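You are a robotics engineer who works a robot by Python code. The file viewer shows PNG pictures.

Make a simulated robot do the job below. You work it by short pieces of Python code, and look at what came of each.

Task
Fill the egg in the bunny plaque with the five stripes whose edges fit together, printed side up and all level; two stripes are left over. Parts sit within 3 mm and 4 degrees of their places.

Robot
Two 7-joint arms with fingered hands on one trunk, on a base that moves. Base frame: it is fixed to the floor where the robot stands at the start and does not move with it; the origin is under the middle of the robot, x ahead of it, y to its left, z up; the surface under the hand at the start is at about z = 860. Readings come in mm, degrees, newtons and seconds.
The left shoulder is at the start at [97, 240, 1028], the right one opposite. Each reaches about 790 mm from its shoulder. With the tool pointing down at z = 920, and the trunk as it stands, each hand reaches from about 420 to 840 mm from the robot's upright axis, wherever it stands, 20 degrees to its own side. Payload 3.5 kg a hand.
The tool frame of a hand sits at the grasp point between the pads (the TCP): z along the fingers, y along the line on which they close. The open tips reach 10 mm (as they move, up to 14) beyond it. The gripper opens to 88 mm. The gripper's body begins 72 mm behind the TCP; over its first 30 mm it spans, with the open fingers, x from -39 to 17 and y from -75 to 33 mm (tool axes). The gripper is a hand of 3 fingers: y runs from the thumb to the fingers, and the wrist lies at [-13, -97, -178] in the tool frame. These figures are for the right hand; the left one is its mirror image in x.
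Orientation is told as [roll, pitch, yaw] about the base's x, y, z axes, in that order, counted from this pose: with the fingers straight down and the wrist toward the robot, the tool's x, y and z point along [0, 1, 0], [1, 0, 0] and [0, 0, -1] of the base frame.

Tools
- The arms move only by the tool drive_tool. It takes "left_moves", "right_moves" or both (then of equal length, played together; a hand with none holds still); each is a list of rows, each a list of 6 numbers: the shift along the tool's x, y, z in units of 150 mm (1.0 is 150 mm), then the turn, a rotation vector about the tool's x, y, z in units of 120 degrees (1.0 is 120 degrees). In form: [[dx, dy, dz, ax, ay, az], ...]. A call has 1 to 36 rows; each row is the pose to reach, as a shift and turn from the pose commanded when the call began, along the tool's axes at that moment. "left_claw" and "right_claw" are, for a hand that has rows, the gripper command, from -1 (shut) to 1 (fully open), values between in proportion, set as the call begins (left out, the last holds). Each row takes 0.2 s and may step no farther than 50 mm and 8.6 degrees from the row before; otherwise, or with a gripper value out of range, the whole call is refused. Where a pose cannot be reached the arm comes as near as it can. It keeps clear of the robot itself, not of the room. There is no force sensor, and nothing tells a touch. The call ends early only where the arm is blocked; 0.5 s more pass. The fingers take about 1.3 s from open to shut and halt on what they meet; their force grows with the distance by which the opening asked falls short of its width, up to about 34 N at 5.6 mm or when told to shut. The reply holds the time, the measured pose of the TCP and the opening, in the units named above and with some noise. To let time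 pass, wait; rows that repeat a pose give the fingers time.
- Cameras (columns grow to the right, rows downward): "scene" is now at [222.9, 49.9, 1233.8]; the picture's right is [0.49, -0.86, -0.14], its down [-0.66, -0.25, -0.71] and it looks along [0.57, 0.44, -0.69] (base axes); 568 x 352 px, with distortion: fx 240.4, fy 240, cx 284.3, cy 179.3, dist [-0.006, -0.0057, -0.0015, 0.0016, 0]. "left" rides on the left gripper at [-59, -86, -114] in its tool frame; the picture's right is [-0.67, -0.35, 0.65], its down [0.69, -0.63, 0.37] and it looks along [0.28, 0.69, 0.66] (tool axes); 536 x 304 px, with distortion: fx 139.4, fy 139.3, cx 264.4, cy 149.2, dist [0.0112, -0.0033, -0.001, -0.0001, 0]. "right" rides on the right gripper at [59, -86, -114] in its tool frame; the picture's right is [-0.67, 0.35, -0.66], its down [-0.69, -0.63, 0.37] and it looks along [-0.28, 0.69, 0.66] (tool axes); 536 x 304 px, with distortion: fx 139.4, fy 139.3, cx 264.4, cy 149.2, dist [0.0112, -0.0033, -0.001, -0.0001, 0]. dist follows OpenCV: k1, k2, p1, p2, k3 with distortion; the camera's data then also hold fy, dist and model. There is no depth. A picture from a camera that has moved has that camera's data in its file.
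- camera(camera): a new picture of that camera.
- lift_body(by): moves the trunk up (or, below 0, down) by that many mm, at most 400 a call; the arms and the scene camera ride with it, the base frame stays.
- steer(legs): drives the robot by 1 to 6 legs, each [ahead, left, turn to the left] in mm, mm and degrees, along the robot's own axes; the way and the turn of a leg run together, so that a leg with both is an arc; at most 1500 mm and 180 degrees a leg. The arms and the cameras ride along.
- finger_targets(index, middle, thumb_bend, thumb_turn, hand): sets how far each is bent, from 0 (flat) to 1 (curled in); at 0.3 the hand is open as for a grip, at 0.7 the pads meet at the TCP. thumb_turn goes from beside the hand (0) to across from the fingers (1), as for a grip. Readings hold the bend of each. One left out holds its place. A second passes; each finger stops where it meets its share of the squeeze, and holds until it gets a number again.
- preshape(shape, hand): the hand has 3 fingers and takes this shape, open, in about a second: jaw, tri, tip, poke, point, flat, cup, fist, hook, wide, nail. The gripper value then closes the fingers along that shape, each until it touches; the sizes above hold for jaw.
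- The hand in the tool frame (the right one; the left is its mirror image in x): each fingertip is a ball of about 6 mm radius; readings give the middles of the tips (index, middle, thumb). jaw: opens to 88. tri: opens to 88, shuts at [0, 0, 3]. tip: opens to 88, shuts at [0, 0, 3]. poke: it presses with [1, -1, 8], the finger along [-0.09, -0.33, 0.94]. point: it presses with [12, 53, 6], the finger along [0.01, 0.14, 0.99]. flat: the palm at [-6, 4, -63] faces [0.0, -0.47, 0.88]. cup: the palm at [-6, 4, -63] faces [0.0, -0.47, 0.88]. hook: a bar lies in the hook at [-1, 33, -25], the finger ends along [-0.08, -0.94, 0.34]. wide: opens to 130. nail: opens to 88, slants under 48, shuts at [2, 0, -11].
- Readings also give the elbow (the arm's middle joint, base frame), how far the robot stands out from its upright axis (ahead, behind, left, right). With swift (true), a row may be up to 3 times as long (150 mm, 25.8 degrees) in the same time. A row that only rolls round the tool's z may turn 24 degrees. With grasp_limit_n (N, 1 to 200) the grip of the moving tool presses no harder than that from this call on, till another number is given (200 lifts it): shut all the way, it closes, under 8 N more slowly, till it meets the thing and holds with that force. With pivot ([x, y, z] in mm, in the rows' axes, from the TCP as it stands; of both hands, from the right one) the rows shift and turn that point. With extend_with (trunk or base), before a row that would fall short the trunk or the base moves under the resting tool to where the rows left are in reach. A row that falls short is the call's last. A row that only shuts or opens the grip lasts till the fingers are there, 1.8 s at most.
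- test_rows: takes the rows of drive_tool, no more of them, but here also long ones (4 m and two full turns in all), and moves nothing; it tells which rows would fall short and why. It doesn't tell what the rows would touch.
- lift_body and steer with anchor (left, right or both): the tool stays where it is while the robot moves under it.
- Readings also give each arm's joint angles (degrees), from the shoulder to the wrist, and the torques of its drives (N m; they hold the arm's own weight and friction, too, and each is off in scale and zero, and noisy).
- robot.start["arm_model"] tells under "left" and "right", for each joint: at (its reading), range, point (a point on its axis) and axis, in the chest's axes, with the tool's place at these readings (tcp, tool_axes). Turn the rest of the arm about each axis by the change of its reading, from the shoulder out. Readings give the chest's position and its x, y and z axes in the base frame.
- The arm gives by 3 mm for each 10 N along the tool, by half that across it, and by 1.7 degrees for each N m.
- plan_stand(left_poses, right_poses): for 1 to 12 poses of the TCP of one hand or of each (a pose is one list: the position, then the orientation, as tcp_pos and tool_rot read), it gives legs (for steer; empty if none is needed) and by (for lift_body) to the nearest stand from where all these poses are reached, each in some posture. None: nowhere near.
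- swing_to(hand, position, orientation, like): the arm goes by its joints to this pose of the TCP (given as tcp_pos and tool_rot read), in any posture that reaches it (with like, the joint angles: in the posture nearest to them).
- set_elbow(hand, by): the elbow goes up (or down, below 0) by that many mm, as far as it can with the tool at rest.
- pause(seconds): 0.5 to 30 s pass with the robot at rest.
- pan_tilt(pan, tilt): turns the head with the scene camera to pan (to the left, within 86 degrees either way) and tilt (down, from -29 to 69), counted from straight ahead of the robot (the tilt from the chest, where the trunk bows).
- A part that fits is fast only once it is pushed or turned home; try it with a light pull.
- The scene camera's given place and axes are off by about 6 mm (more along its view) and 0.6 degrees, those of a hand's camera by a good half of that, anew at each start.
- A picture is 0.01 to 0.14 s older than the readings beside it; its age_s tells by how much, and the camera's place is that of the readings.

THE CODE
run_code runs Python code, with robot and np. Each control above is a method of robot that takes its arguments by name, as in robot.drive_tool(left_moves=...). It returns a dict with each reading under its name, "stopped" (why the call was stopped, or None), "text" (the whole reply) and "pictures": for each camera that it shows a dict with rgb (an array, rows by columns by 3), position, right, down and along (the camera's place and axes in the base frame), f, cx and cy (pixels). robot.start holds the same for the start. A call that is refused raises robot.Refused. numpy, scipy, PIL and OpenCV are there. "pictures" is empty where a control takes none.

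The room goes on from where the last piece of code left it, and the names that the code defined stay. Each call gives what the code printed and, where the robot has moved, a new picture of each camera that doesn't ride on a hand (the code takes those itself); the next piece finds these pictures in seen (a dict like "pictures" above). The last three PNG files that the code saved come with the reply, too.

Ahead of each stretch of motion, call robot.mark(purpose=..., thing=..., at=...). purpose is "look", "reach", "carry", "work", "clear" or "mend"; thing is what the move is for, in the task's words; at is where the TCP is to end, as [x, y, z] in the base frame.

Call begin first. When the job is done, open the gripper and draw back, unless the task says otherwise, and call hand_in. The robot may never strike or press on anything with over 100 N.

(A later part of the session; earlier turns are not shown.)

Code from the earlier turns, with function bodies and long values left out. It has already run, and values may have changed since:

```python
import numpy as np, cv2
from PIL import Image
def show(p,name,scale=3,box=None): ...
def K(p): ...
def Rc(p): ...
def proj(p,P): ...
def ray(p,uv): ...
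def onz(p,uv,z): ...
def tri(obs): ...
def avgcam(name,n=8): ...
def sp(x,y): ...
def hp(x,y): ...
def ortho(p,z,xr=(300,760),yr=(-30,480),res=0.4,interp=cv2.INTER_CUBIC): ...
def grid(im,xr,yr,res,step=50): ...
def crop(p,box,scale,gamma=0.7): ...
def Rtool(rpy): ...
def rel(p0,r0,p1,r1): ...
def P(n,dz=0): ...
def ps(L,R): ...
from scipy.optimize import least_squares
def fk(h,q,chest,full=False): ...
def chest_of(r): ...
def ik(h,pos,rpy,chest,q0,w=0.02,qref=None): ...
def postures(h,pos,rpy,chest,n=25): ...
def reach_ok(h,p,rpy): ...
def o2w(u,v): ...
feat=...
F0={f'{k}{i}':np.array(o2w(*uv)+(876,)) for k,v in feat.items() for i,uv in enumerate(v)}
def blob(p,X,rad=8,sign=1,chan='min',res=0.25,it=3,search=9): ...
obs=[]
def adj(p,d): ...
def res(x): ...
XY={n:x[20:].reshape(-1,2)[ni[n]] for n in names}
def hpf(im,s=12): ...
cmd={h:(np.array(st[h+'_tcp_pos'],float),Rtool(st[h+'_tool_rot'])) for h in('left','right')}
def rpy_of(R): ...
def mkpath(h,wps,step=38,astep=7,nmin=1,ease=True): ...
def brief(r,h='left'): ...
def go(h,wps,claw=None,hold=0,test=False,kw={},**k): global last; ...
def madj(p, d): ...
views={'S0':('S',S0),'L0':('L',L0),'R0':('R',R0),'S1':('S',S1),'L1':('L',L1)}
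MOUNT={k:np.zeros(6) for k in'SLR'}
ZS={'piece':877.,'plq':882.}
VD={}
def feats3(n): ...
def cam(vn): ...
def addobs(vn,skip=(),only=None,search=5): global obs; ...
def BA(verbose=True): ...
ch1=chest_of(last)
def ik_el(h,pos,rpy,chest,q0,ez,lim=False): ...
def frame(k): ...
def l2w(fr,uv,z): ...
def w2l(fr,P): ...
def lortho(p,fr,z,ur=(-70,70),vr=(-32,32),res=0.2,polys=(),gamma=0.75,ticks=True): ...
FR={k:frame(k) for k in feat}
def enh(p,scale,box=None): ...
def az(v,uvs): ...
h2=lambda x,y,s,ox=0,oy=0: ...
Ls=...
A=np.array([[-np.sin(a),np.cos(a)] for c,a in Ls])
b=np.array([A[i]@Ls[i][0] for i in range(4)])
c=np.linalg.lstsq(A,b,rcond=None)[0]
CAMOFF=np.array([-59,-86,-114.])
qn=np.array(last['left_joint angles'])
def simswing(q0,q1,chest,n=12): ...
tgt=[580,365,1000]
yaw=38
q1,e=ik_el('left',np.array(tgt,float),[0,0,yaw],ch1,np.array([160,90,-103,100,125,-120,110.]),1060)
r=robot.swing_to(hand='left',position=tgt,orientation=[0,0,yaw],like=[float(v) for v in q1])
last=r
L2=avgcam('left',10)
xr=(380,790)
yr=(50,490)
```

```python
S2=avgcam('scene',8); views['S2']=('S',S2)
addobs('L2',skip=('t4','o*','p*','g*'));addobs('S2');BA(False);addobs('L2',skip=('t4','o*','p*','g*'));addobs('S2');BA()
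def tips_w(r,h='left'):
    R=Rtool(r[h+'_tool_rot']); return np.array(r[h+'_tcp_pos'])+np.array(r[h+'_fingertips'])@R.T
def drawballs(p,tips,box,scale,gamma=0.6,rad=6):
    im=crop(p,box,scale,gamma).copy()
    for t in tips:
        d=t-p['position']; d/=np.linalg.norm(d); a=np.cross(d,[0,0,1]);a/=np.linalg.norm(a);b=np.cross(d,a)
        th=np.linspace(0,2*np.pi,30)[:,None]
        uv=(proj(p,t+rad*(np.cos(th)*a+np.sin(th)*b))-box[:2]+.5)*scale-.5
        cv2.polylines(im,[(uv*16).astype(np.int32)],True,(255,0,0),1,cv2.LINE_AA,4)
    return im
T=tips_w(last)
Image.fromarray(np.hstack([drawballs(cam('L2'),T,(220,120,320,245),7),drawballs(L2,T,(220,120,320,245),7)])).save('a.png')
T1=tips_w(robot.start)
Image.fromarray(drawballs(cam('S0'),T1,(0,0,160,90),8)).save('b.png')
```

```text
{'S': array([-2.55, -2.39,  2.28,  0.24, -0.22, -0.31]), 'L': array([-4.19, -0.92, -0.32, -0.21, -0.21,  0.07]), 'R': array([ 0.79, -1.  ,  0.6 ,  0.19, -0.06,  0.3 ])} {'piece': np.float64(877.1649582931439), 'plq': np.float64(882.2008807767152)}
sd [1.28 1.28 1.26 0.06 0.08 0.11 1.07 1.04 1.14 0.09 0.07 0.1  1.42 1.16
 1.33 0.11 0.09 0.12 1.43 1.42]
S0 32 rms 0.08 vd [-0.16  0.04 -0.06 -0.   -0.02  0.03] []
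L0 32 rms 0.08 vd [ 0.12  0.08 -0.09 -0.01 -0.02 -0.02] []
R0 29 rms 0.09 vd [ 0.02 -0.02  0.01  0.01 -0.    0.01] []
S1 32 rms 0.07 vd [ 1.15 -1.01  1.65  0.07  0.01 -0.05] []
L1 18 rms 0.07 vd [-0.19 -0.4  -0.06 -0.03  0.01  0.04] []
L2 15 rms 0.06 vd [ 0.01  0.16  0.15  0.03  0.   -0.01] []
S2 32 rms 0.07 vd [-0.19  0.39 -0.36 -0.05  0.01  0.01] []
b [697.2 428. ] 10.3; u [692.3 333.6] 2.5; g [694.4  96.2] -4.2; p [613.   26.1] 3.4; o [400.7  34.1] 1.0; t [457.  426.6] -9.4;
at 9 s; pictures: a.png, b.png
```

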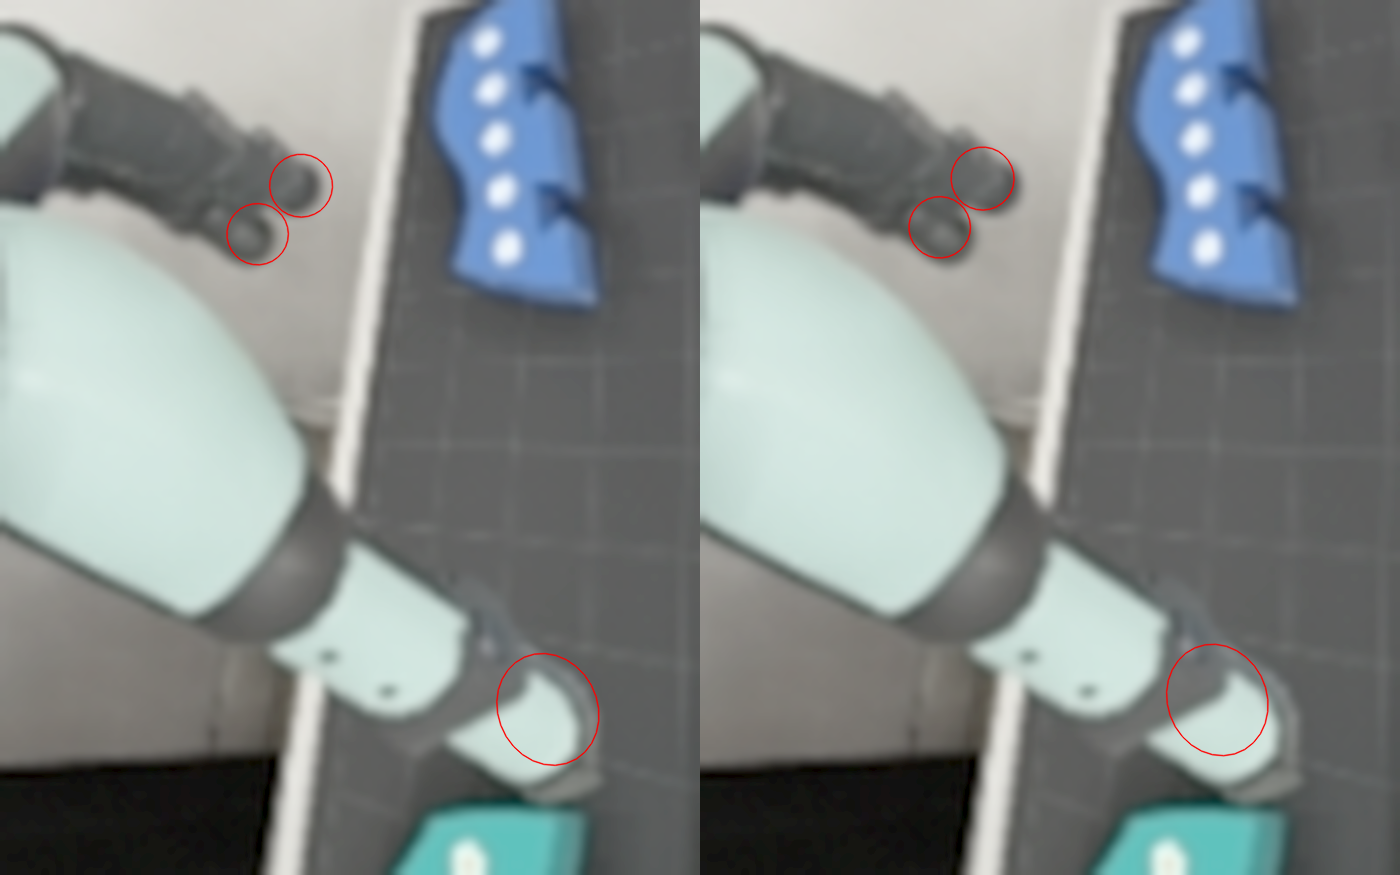

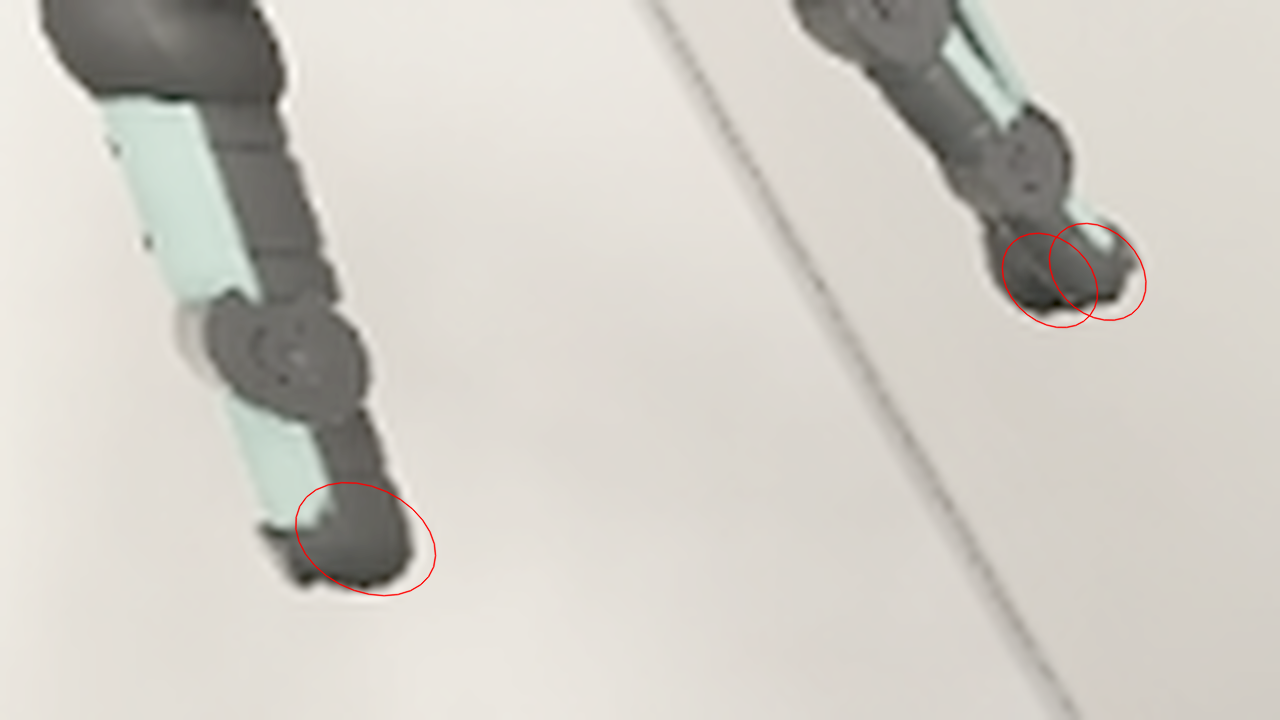

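```python
TIPOBS=[('L2',T[0],np.array([261.1,146.0])),('L2',T[1],np.array([255.0,153.3]))]
def BA(verbose=True):
    vn=list(views); nv=len(vn); names=sorted(XY); ni={n:i for i,n in enumerate(names)}
    x0=np.r_[np.concatenate([MOUNT[k] for k in'SLR']),ZS['piece'],ZS['plq'],np.concatenate([VD.get(v,np.zeros(6)) for v in vn]),np.array([XY[n] for n in names]).ravel()]
    ob={v:([ni[o[1]] for o in obs if o[0]==v],np.array([o[2] for o in obs if o[0]==v])) for v in vn}
    isp=np.array([n in F0 for n in names])
    pairs=np.array([(ni[f'{k}{i}'],ni[f'{k}{i+1}']) for k in feat for i in range(len(feat[k])-1)])
    sv=np.concatenate([[1.0]*3+[.12]*3 if views[v][0]=='S' else [.4]*3+[.1]*3 for v in vn])
    def res(x,det=False):
        X=np.c_[x[20+6*nv:].reshape(-1,2),np.where(isp,x[18],x[19])]; r=[];D={}
        for i,v in enumerate(vn):
            if not len(ob[v][0]): continue
            k,p=views[v]; j='SLR'.index(k)
            e=proj(madj(p,x[6*j:6*j+6]+x[20+6*i:26+6*i]),X[ob[v][0]])-ob[v][1]; D[v]=e
            r.append(e.ravel()/0.12)
        if det: return D
        for v,t,uv in TIPOBS: r.append((proj(madj(views[v][1],x[6:12]),t)-uv)/0.6)
        r.append((np.linalg.norm(X[pairs[:,0]]-X[pairs[:,1]],axis=1)-20)/0.15)
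        r.append(x[:18]/np.r_[4,4,6,[.4]*3,[2.5]*3,[.25]*3,[2.5]*3,[.25]*3])
        r.append(x[20:20+6*nv]/sv)
        return np.concatenate(r)
    s=least_squares(res,x0,loss='soft_l1',x_scale='jac',max_nfev=25); x=s.x
    for j,k in enumerate('SLR'): MOUNT[k]=x[6*j:6*j+6]
    ZS['piece'],ZS['plq']=x[18:20]
    for i,v in enumerate(vn): VD[v]=x[20+6*i:26+6*i]
    for n in names: XY[n]=x[20+6*nv:].reshape(-1,2)[ni[n]]
    for k in feat: FR[k]=frame(k)
    if verbose:
        sd=np.sqrt(np.diag(np.linalg.inv(s.jac.T@s.jac)))
        print({k:v.round(2) for k,v in MOUNT.items()},ZS); print('sd',sd[6:12].round(2),sd[18].round(2))
        for v,e in res(x,True).items():
            m=np.linalg.norm(e,axis=1); print(v,len(e),'rms',np.sqrt((m**2).mean()).round(2),'vd',VD[v].round(2),[(names[ob[v][0][i]],m[i].round(1)) for i in np.where(m>0.4)[0]])
        print({k:FR[k].round(1) for k in feat})
BA()
from scipy.ndimage import map_coordinates, gaussian_filter1d
def samp(p,P):
    uv=proj(p,P); f=p['rgb'].astype(np.float32)
    out=np.stack([map_coordinates(f[...,c],[uv[...,1],uv[...,0]],order=3,mode='nearest') for c in range(3)],-1)
    H,W=f.shape[:2]; ok=(uv[...,0]>1)&(uv[...,0]<W-2)&(uv[...,1]>1)&(uv[...,1]<H-2)
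    return out,ok
def eggpts(e,t): 
    a,b,k,k2=e; return np.stack([a*np.sin(t)*(1-k*np.cos(t)+k2*np.cos(t)**2),b*np.cos(t)],-1)
def normals(c):
    d=np.gradient(c,axis=0); d/=np.linalg.norm(d,axis=1,keepdims=True); return np.stack([-d[:,1],d[:,0]],-1)
def rimpts(p,fr,e,z,w=4):
    t=np.linspace(0,2*np.pi,120,endpoint=False); c=eggpts(e,t); n=normals(c); s=np.arange(-w,w,0.1)
    col,ok=samp(p,l2w(fr,c[:,None]+s[None,:,None]*n[:,None],z))
    g=col[...,1]-col[...,0]      # paint is greener than the wood
    out=[]
    for i in range(len(t)):
        if not ok[i].all(): continue
        # half way between the paint outside and the darkest point at the rim
        v=col[i,:,1]; j=np.argmax(gaussian_filter1d(np.gradient(g[i]+0.5*v),3))
        if 2<j<len(s)-3: out.append(c[i]+s[j]*n[i])
    return l2w(fr,np.array(out),z)
def eggdist(q,e):
    t=np.linspace(0,2*np.pi,2000); c=eggpts(e,t); n=normals(c)
    j=((q[:,None]-c[None])**2).sum(-1).argmin(1); return ((q-c[j])*n[j]).sum(1)
EF=np.array([501.,177.,-7.3]);E=np.array([62,81.5,0.12,0.])
for v in('S0','S1','S2','L0','L1','R0'):
    fr,e=EF.copy(),E.copy()
    for it in range(2):
        Pw=rimpts(cam(v),fr,e,ZS['plq'],4 if it==0 else 2.5)
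        s=least_squares(lambda x:eggdist(w2l(x[:3],Pw),x[3:]),np.r_[fr,e],loss='soft_l1',f_scale=.3,diff_step=1e-4); fr,e=s.x[:3],s.x[3:]
    print(v,len(Pw),fr.round(2),e.round(3),s.fun.std().round(2))
    if v=='S2': fe=(fr,e)
EF,E=fe
Image.fromarray(np.hstack([lortho(cam(v),EF,ZS['plq'],(-70,70),(-90,90),0.2,[eggpts(E,np.linspace(0,2*np.pi,200))],ticks=False) for v in('S2','L1')])).save('a.png')
```

```text
{'S': array([-1.29, -1.27,  3.02,  0.25, -0.22, -0.3 ]), 'L': array([-2.63, -0.83,  0.34, -0.19, -0.22,  0.07]), 'R': array([ 0.62,  0.05,  1.63,  0.18, -0.05,  0.3 ])} {'piece': np.float64(875.5200152993066), 'plq': np.float64(880.5677894037008)}
sd [0.6  0.67 1.29 0.11 0.09 0.12] 1.11
S0 32 rms 0.08 vd [-0.61  0.21 -0.4   0.   -0.04  0.03] []
L0 32 rms 0.08 vd [ 0.09  0.1  -0.15 -0.03 -0.01 -0.01] []
R0 29 rms 0.09 vd [ 0.02  0.    0.04  0.02 -0.01  0.03] []
S1 32 rms 0.07 vd [ 1.06 -0.99  1.57  0.08  0.01 -0.06] []
L1 18 rms 0.07 vd [-0.27 -0.59  0.1  -0.04  0.02  0.04] []
L2 15 rms 0.06 vd [-0.02  0.34  0.04  0.05 -0.01 -0.01] []
S2 32 rms 0.07 vd [-0.3   0.46 -0.43 -0.05  0.01  0.01] []
{'b': array([697.2, 427.3, 100.3]), 'u': array([692.4, 332.8,  92.5]), 'g': array([694.5,  95.3, -94.2]), 'p': array([613.1,  25.1,  93.4]), 'o': array([400.6,  33. ,  91. ]), 't': array([456.9, 425.9,  80.6])}
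S0 120 [502.44 176.71  -8.61] [62.058 82.171  0.154  0.   ] 0.31
S1 120 [502.68 176.69  -8.48] [6.2069e+01 8.1955e+01 1.5400e-01 4.0000e-03] 0.2
S2 120 [502.75 176.67  -8.44] [6.2011e+01 8.2012e+01 1.5700e-01 3.0000e-03] 0.2
L0 120 [502.76 177.11  -8.54] [6.2284e+01 8.2666e+01 1.4800e-01 1.0000e-02] 0.39
L1 120 [502.61 177.23  -8.09] [6.1813e+01 8.1876e+01 1.5500e-01 2.0000e-03] 0.2
R0 120 [503.   176.72  -8.37] [6.2238e+01 8.2407e+01 1.5700e-01 3.0000e-03] 0.3
at 9 s; pictures: a.png
```

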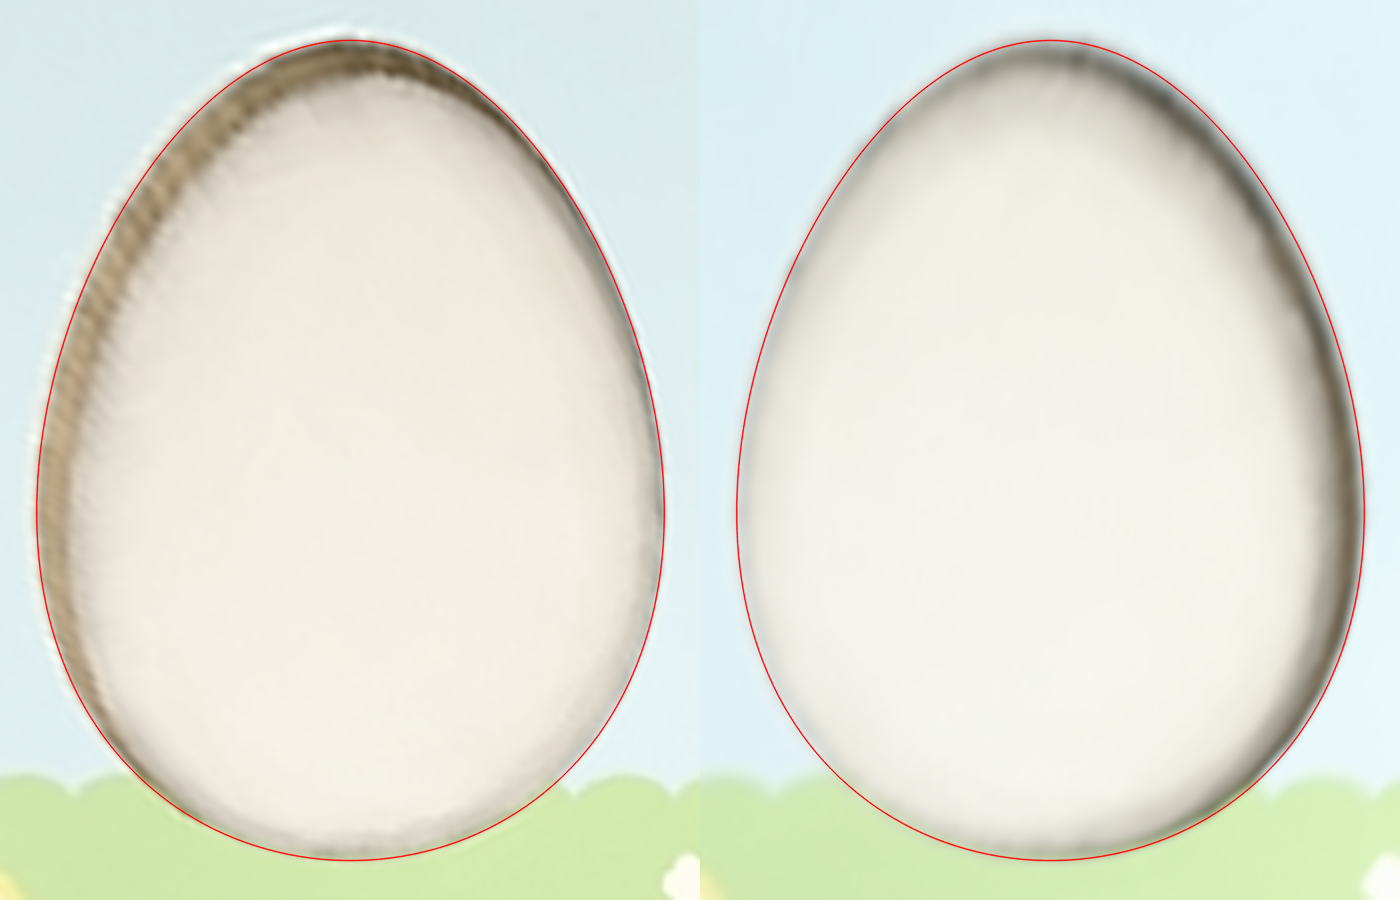

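```python
def claw(mm): return float(np.clip(mm/44-1,-1,1))
gp=l2w(FR['u'],[15.5,5.5],0)[:2]; print(gp)
pre=np.r_[gp,912.]
w=[(pre+[-35,8,35],[0,0,62]),(pre,[0,0,76])]
if go('left',w+[(np.r_[gp,875],[0,0,76])],test=True):
    r=go('left',w,claw=claw(42))
    views['L3']=('L',avgcam('left',10)); show(views['L3'][1],'l.png',2.6)
    xr=(560,790);yr=(150,490)
    Image.fromarray(grid(ortho(cam('L3'),ZS['piece'],xr,yr,0.25,cv2.INTER_LANCZOS4),xr,yr,0.25)).save('a.png')
```

```text
[707.62691859 338.96190276]
8 every row is in reach
left fingertips at the last pose, as now bent (base frame): [[724.0, 385.0, 873.0], [711.0, 390.0, 872.0], [696.0, 290.0, 874.0]]
t 11.0 stopped None | tcp [707.8, 338.8, 911.4] [0.2, -0.1, 76.0] open 41.2 | cmd [707.6 339.  912. ] [ 0.  0. 76.]
  q [142.5, 62.8, -103.7, 65.8, 127.6, -129.1, 146.0] elbow [402.3, 365.5, 1058.6] tips [[-5.2, 26.5, 3.8], [8.4, 26.9, 2.3], [0.4, -27.2, 3.6]] chest [115.7, -1.0, 914.7]
at 11 s; pictures: scene, l.png, a.png
```

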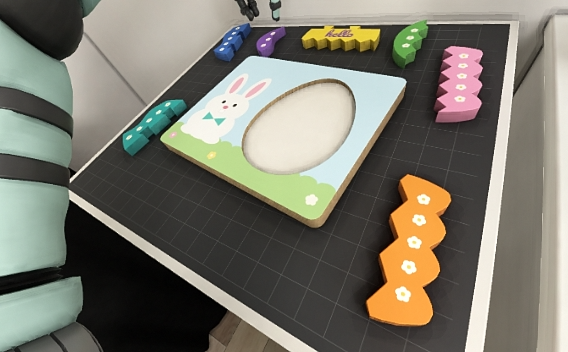

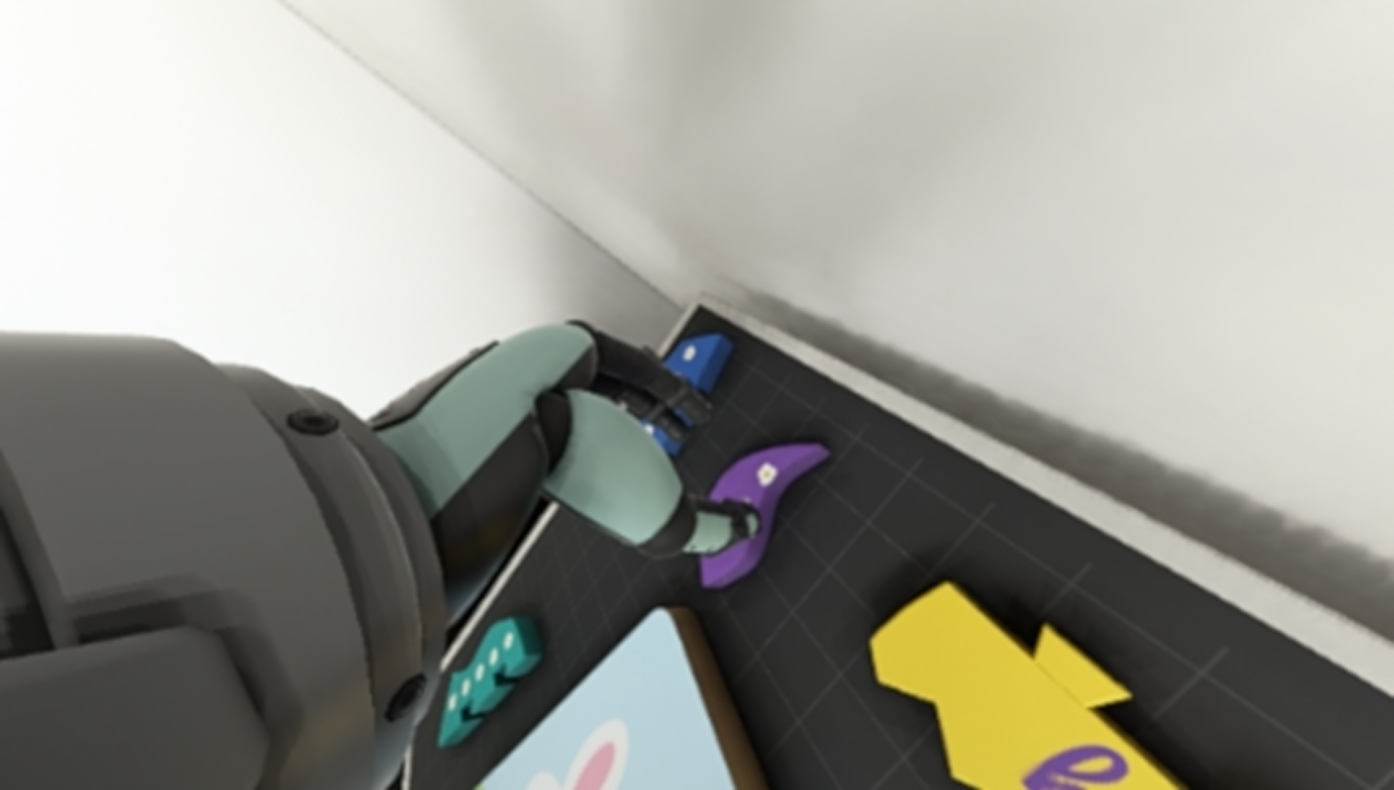

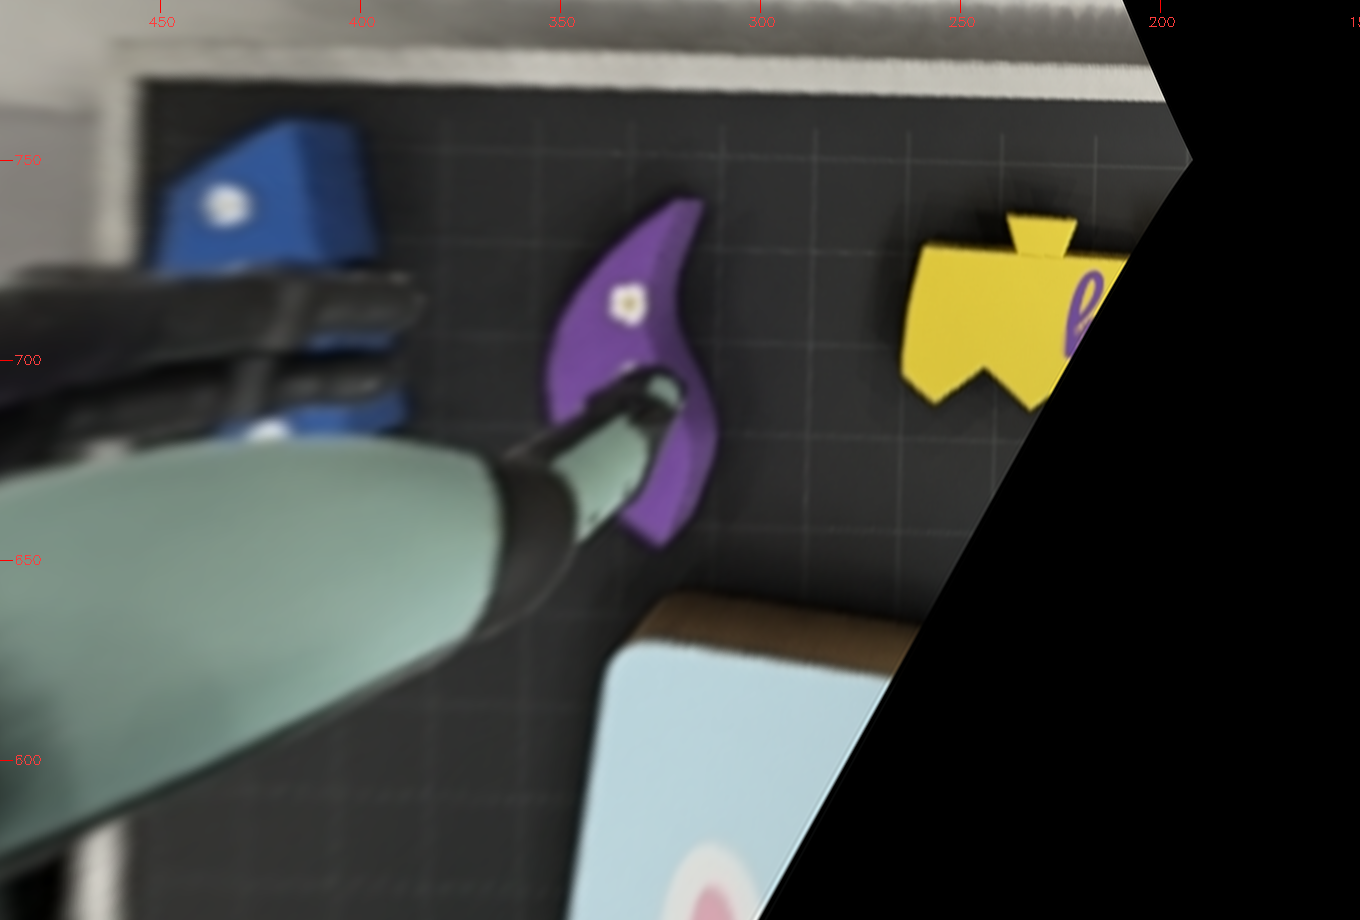

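```python
views['S3']=('S',avgcam('scene',8)); r3=last
addobs('L3',only=('u0','b0','t0','t1','t2','t3','t4'));addobs('S3');BA()
T3=tips_w(r3)
Image.fromarray(np.hstack([drawballs(cam('S3'),T3,(225,0,295,70),10),drawballs(cam('L3'),T3,(235,140,305,210),10)])).save('b.png')
for v in ('S2','S3'):
    Pw=rimpts(cam(v),EF,E,ZS['plq'],2.5); s=least_squares(lambda x:eggdist(w2l(x[:3],Pw),np.r_[x[3:],0]),np.r_[EF,E[:3]],loss='soft_l1',f_scale=.3,diff_step=1e-4); print(s.x.round(3))
EF=s.x[:3];E=np.r_[s.x[3:],0]
from scipy.spatial import cKDTree
M=dict(cw=0.8,cg=1.0,v1=54.,A1=4.5,l1=68.,u1=17.,v2=17.,ta=-29.5,tb=16.3,w0=12.5,w1=17.8,h=9.3,v3=-19.,A3=4.6,u3=6.,v4=-49.,A4=7.5,
       fu=60.,fb=37.,fy=0.,fp=-35.5,fg=-61.5)
def curves(M):
    u=np.arange(-75,75.01,0.25)
    c1=np.c_[u,M['v1']+M['A1']*np.cos(2*np.pi*(u-M['u1'])/M['l1'])]
    v=[(-75,M['v2'])]
    for c in(M['ta'],M['tb']): v+=[(c-M['w0']/2,M['v2']),(c-M['w1']/2,M['v2']+M['h']),(c+M['w1']/2,M['v2']+M['h']),(c+M['w0']/2,M['v2'])]
    c2=np.array(v+[(75,M['v2'])])
    c3=np.array([(M['u3']+12*i,M['v3']+M['A3']*(-1)**i) for i in range(-7,8)])
    c4=np.c_[u,M['v4']-M['A4']*np.abs(np.sin(np.pi*u/30))]
    return [c1[::4],c2,c3,c4[::4]]
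def sdline(q,c):
    a=c[:-1];d=c[1:]-a; w=q[:,None]-a[None]; t=np.clip((w*d).sum(-1)/(d*d).sum(-1),0,1)
    e=w-t[...,None]*d; D=(e*e).sum(-1); dist=np.sqrt(D.min(1))
    # above the line? count crossings of a ray going down
    b=c[1:]; x=q[:,:1]; cr=((a[:,0]<=x)!=(b[:,0]<=x))
    with np.errstate(all='ignore'): yy=a[:,1]+(x-a[:,0])/d[:,0]*d[:,1]
    n=(cr&(yy<q[:,1:])).sum(1)
    return np.where(n%2==1,dist,-dist)
def sdegg(q,e):
    t=np.linspace(0,2*np.pi,720); c=eggpts(e,t); n=normals(c); j=cKDTree(c).query(q)[1]; return ((q-c[j])*n[j]).sum(1)
ORD='ubypg'
def sdp(k,q,M):
    i=ORD.index(k); q=q+[0,M['f'+k]]; C=curves(M); s=sdegg(q,E)+M['cw']
    if i>0: s=np.maximum(s,sdline(q,C[i-1])+M['cg']/2)
    if i<4: s=np.maximum(s,-sdline(q,C[i])+M['cg']/2)
    return s
import contourpy
```

```text
{'S': array([-1.07, -1.46,  4.36,  0.23, -0.22, -0.29]), 'L': array([-2.66, -0.96,  1.7 , -0.18, -0.18,  0.11]), 'R': array([ 0.05, -0.43,  2.8 ,  0.16, -0.06,  0.3 ])} {'piece': np.float64(874.4600123264245), 'plq': np.float64(879.5234377108278)}
sd [0.61 0.64 1.05 0.1  0.08 0.11] 0.97
S0 32 rms 0.08 vd [-0.59  0.36 -0.29  0.   -0.03  0.03] []
L0 32 rms 0.08 vd [ 0.12  0.21 -0.22 -0.03 -0.02 -0.05] []
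R0 29 rms 0.09 vd [ 0.   -0.01  0.05  0.02 -0.01  0.03] []
S1 32 rms 0.07 vd [ 1.15 -1.18  1.71  0.08  0.01 -0.06] []
L1 18 rms 0.08 vd [-0.43 -0.57  0.13 -0.04  0.02  0.02] []
L2 15 rms 0.05 vd [ 0.19  0.02  0.03  0.01 -0.05  0.  ] []
S2 32 rms 0.08 vd [-0.2   0.26 -0.29 -0.05  0.01  0.01] []
L3 7 rms 0.07 vd [-0.21  0.12  0.07  0.03  0.05  0.04] []
S3 32 rms 0.07 vd [-0.11  0.08 -0.22 -0.01 -0.   -0.  ] []
{'b': array([698.6, 428.1, 100.3]), 'u': array([693.7, 333.5,  92.6]), 'g': array([695.9,  95.8, -94.2]), 'p': array([614.4,  25.6,  93.4]), 'o': array([401.8,  33.5,  91. ]), 't': array([458. , 426.5,  80.7])}
[ 5.03917e+02  1.77223e+02 -8.35800e+00  6.20730e+01  8.20920e+01
  1.56000e-01]
[ 5.04016e+02  1.77235e+02 -8.39100e+00  6.20270e+01  8.21620e+01
  1.58000e-01]
Traceback (most recent call last):
  File "code26", line 37, in <module>
    import contourpy
ModuleNotFoundError: No module named 'contourpy'
at 11 s; pictures: b.png
```

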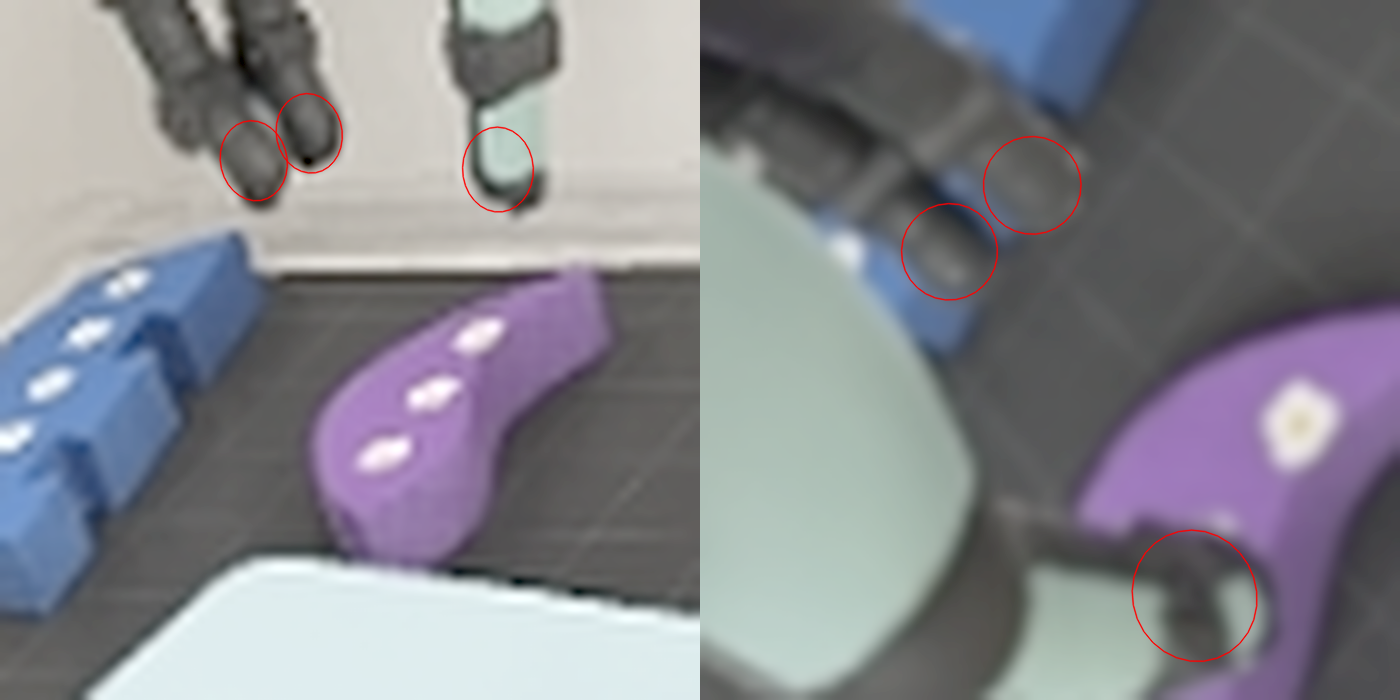

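```python
def outline(k,M,n=160):
    res=0.25; U,V=np.meshgrid(np.arange(-66,66,res),np.arange(-36,36,res))
    # coarse-to-fine: evaluate on a coarse grid, trace, then project on the zero level
    Uc,Vc=U[::2,::2],V[::2,::2]; q=np.c_[Uc.ravel(),Vc.ravel()]
    s=np.concatenate([sdp(k,q[i:i+8000],M) for i in range(0,len(q),8000)]).reshape(Uc.shape)
    s=cv2.resize(s,None,fx=4,fy=4,interpolation=cv2.INTER_LINEAR)
    c=max(cv2.findContours((s<0).astype(np.uint8),cv2.RETR_EXTERNAL,cv2.CHAIN_APPROX_NONE)[0],key=len)[:,0].astype(float)
    c=np.c_[-66+(c[:,0]-1.5)*0.125,-36+(c[:,1]-1.5)*0.125]
    c=gaussian_filter1d(c,1.5,axis=0,mode='wrap'); L=np.r_[0,np.cumsum(np.linalg.norm(np.diff(c,axis=0),axis=1))]
    t=np.arange(0,L[-1],0.8); c=np.c_[np.interp(t,L,c[:,0]),np.interp(t,L,c[:,1])]
    g=np.stack([sdp(k,c+d,M)-sdp(k,c-d,M) for d in([.05,0],[0,.05])],-1); g/=np.linalg.norm(g,axis=1,keepdims=True)+1e-9
    c=c-g*sdp(k,c,M)[:,None]
    turn=np.minimum((g*np.roll(g,2,0)).sum(1),(g*np.roll(g,-2,0)).sum(1))
    return c,g,turn>0.93
def edges(p,fr,z,O,w=2.5,mask=None,thr=6):
    c,n,ok=O; s=np.arange(-w,w+.01,0.1)
    col,vis=samp(p,l2w(fr,c[:,None]+s[None,:,None]*n[:,None],z))
    g=np.linalg.norm(gaussian_filter1d(col,2.5,axis=1,order=1),axis=2)*10
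    j=g.argmax(1); good=ok&vis.all(1)&(j>1)&(j<len(s)-2)&(g.max(1)>thr)
    if mask is not None: good&=mask(c)
    # pixel size across the edge
    a=proj(p,l2w(fr,c,z)); tn=proj(p,l2w(fr,c+0.5*np.c_[-n[:,1],n[:,0]],z))-a; nn=proj(p,l2w(fr,c+0.5*n,z))-a
    px=np.abs(tn[:,0]*nn[:,1]-tn[:,1]*nn[:,0])/np.linalg.norm(tn,axis=1)*2
    wt=px*np.minimum(1,g.max(1)/px/25)
    return l2w(fr,(c+s[j][:,None]*n)[good],z),wt[good]
FR['y']=np.array([707.5,204.,-3.4])
M.update(fu=59.5,fb=35.5,fy=-2,v1=51,v2=15.5,v3=-17.5,fp=-34,v4=-45.5,fg=-61)
OL={k:outline(k,M) for k in ORD}
def sheet():
    rows_=[np.hstack([lortho(cam(v),FR[k],ZS['piece'],vr=(-26,30),polys=[OL[k][0]],ticks=False) for v in vs]) for k,vs in(('u',('L2','L3')),('b',('L2','L3')),('y',('L2','L3')),('p',('S2','S0')),('g',('S2','L1')))]
    Image.fromarray(np.vstack(rows_)).save('a.png')
sheet()
```

```text
at 11 s; pictures: a.png
```

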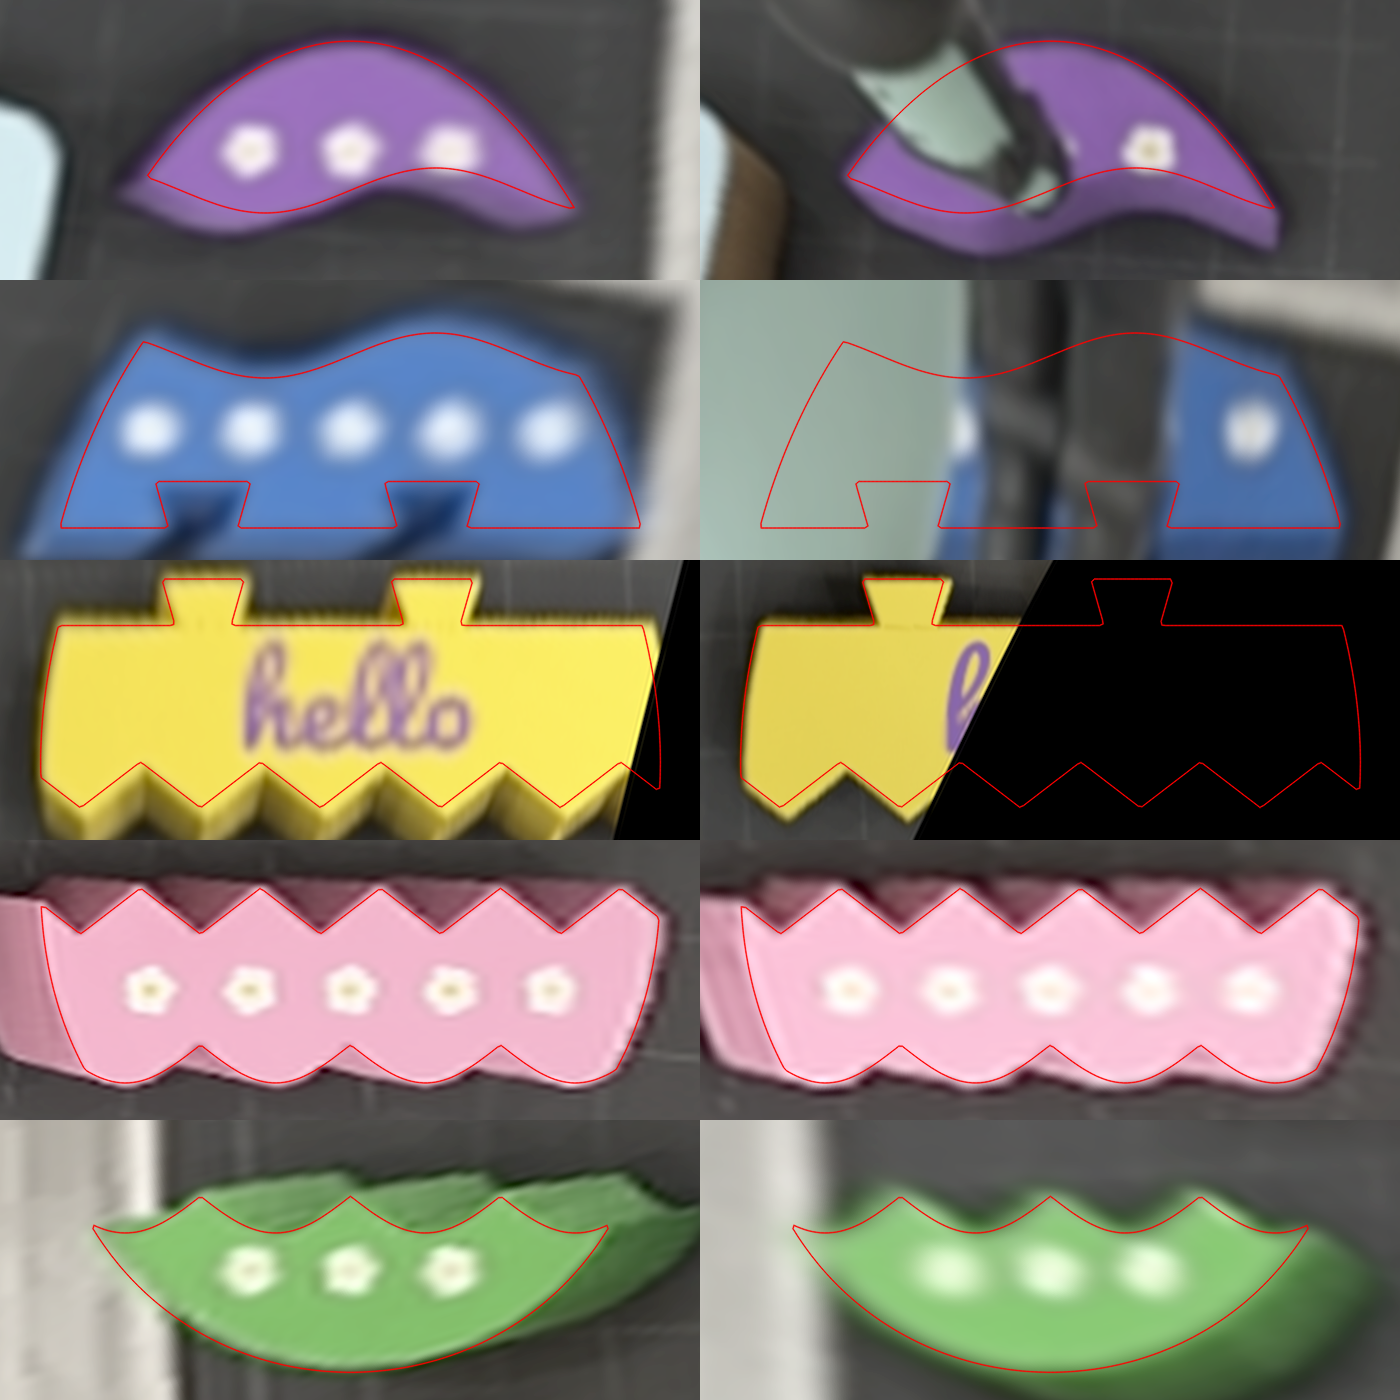

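```python
use={'u':[('L2',None),('L3',lambda c:c[:,0]>8),('S2',None),('S3',None),('L1',None)],
'b':[('L2',None),('L3',lambda c:c[:,0]>33),('S2',None),('S3',None)],
'y':[('L2',None),('L3',None),('S2',None),('S3',None),('L1',None)],
'p':[('S2',None),('S3',None),('S1',None),('S0',None)],'g':[('S2',None),('S3',None),('L1',None),('S1',None)]}
def fitM(w=2.5):
    D={k:[(v,)+edges(cam(v),FR[k],ZS['piece'],OL[k],w,m) for v,m in use[k]] for k in ORD}
    keys=[k for k in M if k!='fy']
    def res(x):
        m=dict(M); m.update(zip(keys,x)); r=[]
        for k in ORD:
            fr=x[-5:-2] if k=='y' else FR[k]
            P=np.concatenate([d[1] for d in D[k]]); wt=np.concatenate([d[2] for d in D[k]])
            bias=np.concatenate([np.full(len(d[2]),x[-2] if d[0][0]=='S' else x[-1]) for d in D[k]])
            r.append((sdp(k,w2l(fr,P),m)*wt-bias)/0.15)
        r.append(x[-2:]/0.1)
        return np.concatenate(r)
    s=least_squares(res,np.r_[[M[k] for k in keys],FR['y'],0,0],loss='cauchy',x_scale=1,diff_step=None,max_nfev=15)
    M.update(zip(keys,s.x)); FR['y']=s.x[-5:-2]
    print({k:round(float(v),2) for k,v in M.items()},FR['y'].round(2),s.x[-2:].round(2),np.median(np.abs(s.fun)).round(2))
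M['fb']=34.5;M['v2']=15
for w in(2.5,1.8):
    OL={k:outline(k,M) for k in ORD}; fitM(w)
OL={k:outline(k,M) for k in ORD}; sheet()
```

```text
code27:24: RuntimeWarning: invalid value encountered in divide
  px=np.abs(tn[:,0]*nn[:,1]-tn[:,1]*nn[:,0])/np.linalg.norm(tn,axis=1)*2
{'cw': 0.27, 'cg': 0.63, 'v1': 52.3, 'A1': 4.94, 'l1': 69.35, 'u1': 17.02, 'v2': 15.21, 'ta': -29.44, 'tb': 16.3, 'w0': 12.26, 'w1': 18.69, 'h': 9.0, 'v3': -18.89, 'A3': 5.01, 'u3': 5.87, 'v4': -46.29, 'A4': 8.63, 'fu': 61.24, 'fb': 35.35, 'fy': -2.0, 'fp': -35.45, 'fg': -62.51} [707.59 202.94  -3.35] [0.09 0.23] 0.74
code27:25: RuntimeWarning: divide by zero encountered in divide
  wt=px*np.minimum(1,g.max(1)/px/25)
{'cw': 0.31, 'cg': 0.72, 'v1': 52.34, 'A1': 4.93, 'l1': 69.25, 'u1': 16.99, 'v2': 15.35, 'ta': -29.67, 'tb': 16.08, 'w0': 12.2, 'w1': 18.75, 'h': 8.99, 'v3': -18.97, 'A3': 5.05, 'u3': 5.92, 'v4': -46.3, 'A4': 8.71, 'fu': 61.27, 'fb': 35.46, 'fy': -2.0, 'fp': -35.53, 'fg': -62.55} [707.41 202.78  -3.39] [0.13 0.26] 0.73
at 11 s; pictures: a.png
```

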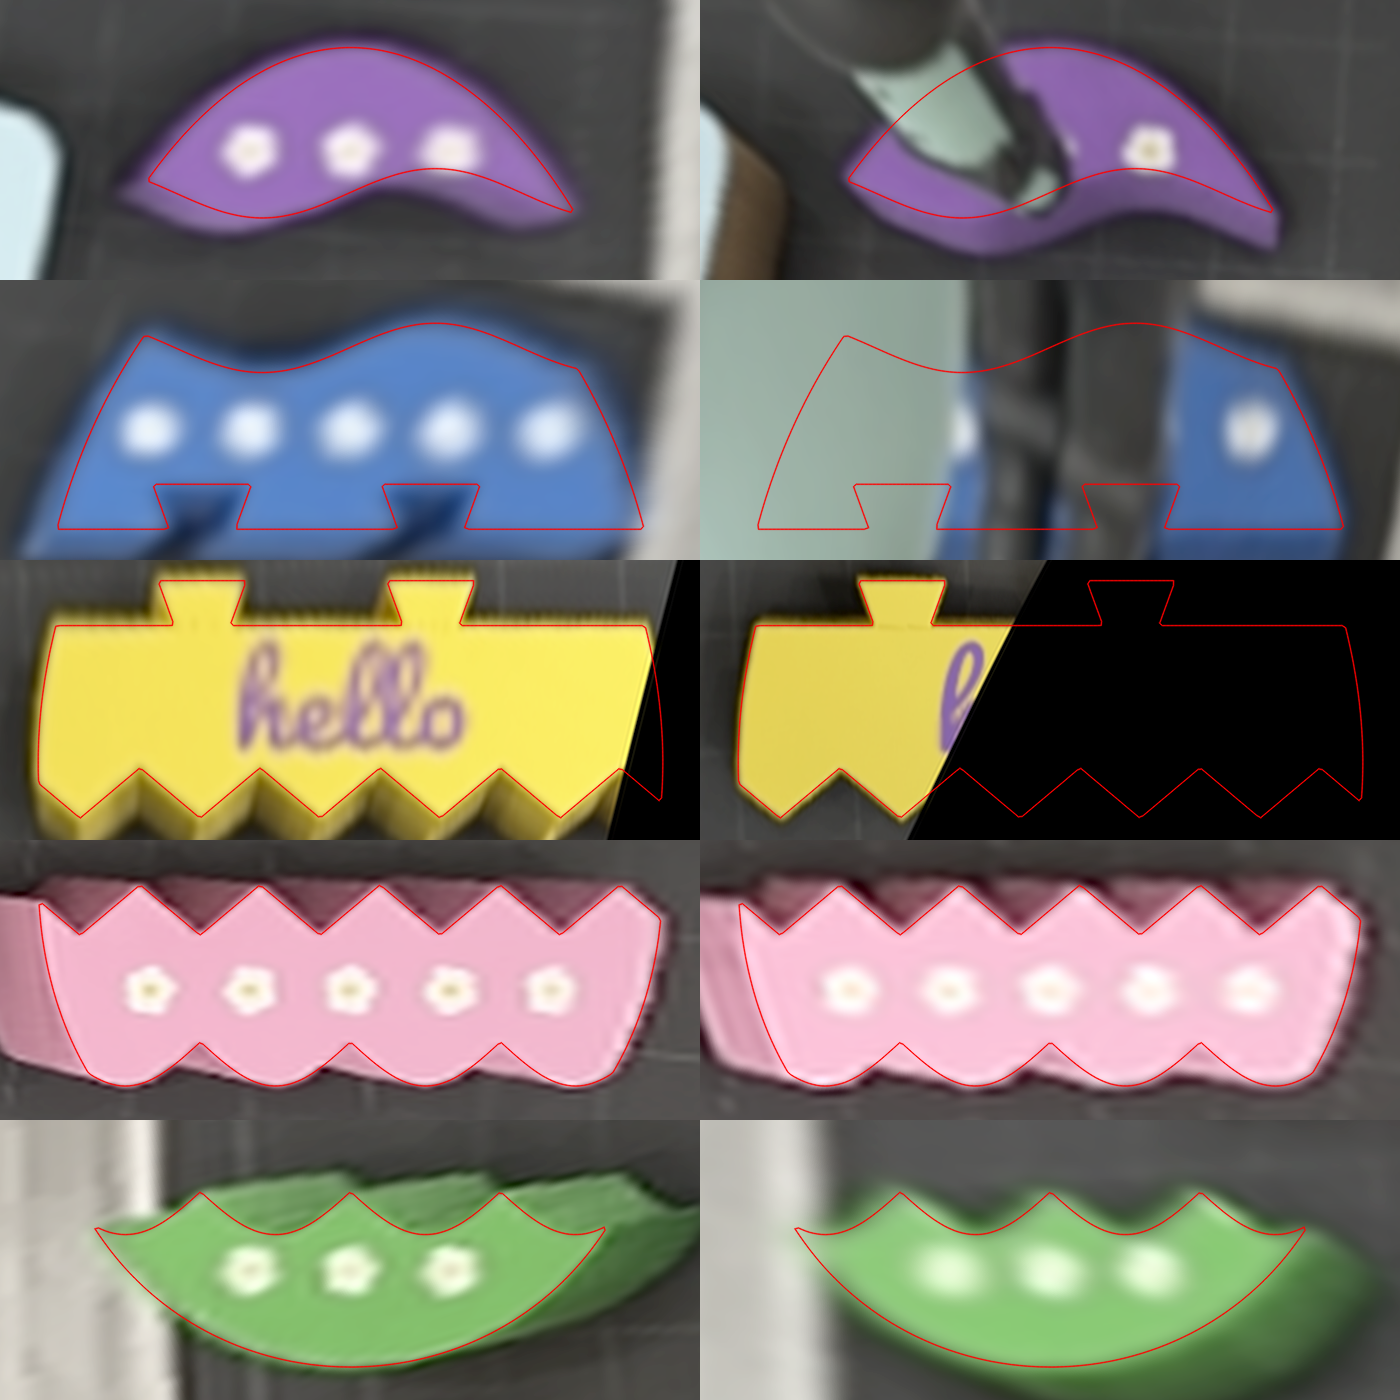

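```python
gp=l2w(FR['u'],[16.5,5.5],874.5); print(gp)
robot.mark(purpose='reach',thing='purple stripe',at=[float(v) for v in gp])
r=go('left',[(gp,[0,0,75])],step=14)
r=go('left',[(gp,[0,0,75])],claw=-1,kw=dict(grasp_limit_n=8)); rg=r
views['L4']=('L',avgcam('left',6)); show(views['L4'][1],'l.png',5,(180,100,400,260))
Image.fromarray(np.hstack([lortho(cam('L4'),FR['u'],ZS['piece'],polys=[OL['u'][0]]),lortho(madj(avgcam('scene',4),MOUNT['S']),FR['u'],ZS['piece'],polys=[OL['u'][0]])])).save('a.png')
```

```text
[709.9845184  339.72493222 874.5       ]
t 12.3 stopped None | tcp [709.0, 340.1, 874.0] [0.1, 0.0, 75.0] open 41.7 | cmd [710.  339.7 874.5] [ 0.  0. 75.]
  q [138.7, 64.5, -103.1, 70.4, 123.3, -123.9, 146.2] elbow [411.0, 376.5, 1043.0] tips [[-5.2, 26.5, 3.8], [8.4, 26.9, 2.3], [0.4, -27.2, 3.6]] chest [115.6, -0.9, 914.7]
t 14.2 stopped None | tcp [709.1, 340.1, 874.1] [0.1, 0.1, 75.0] open 17.7 | cmd [710.  339.7 874.5] [ 0.  0. 75.]
  q [138.7, 64.5, -103.1, 70.4, 123.3, -124.0, 146.2] elbow [411.0, 376.5, 1043.0] tips [[-5.3, 11.4, 2.8], [8.7, 16.1, 3.8], [0.0, -13.1, 1.9]] chest [115.6, -0.9, 914.6]
at 14 s; pictures: scene, l.png, a.png
```

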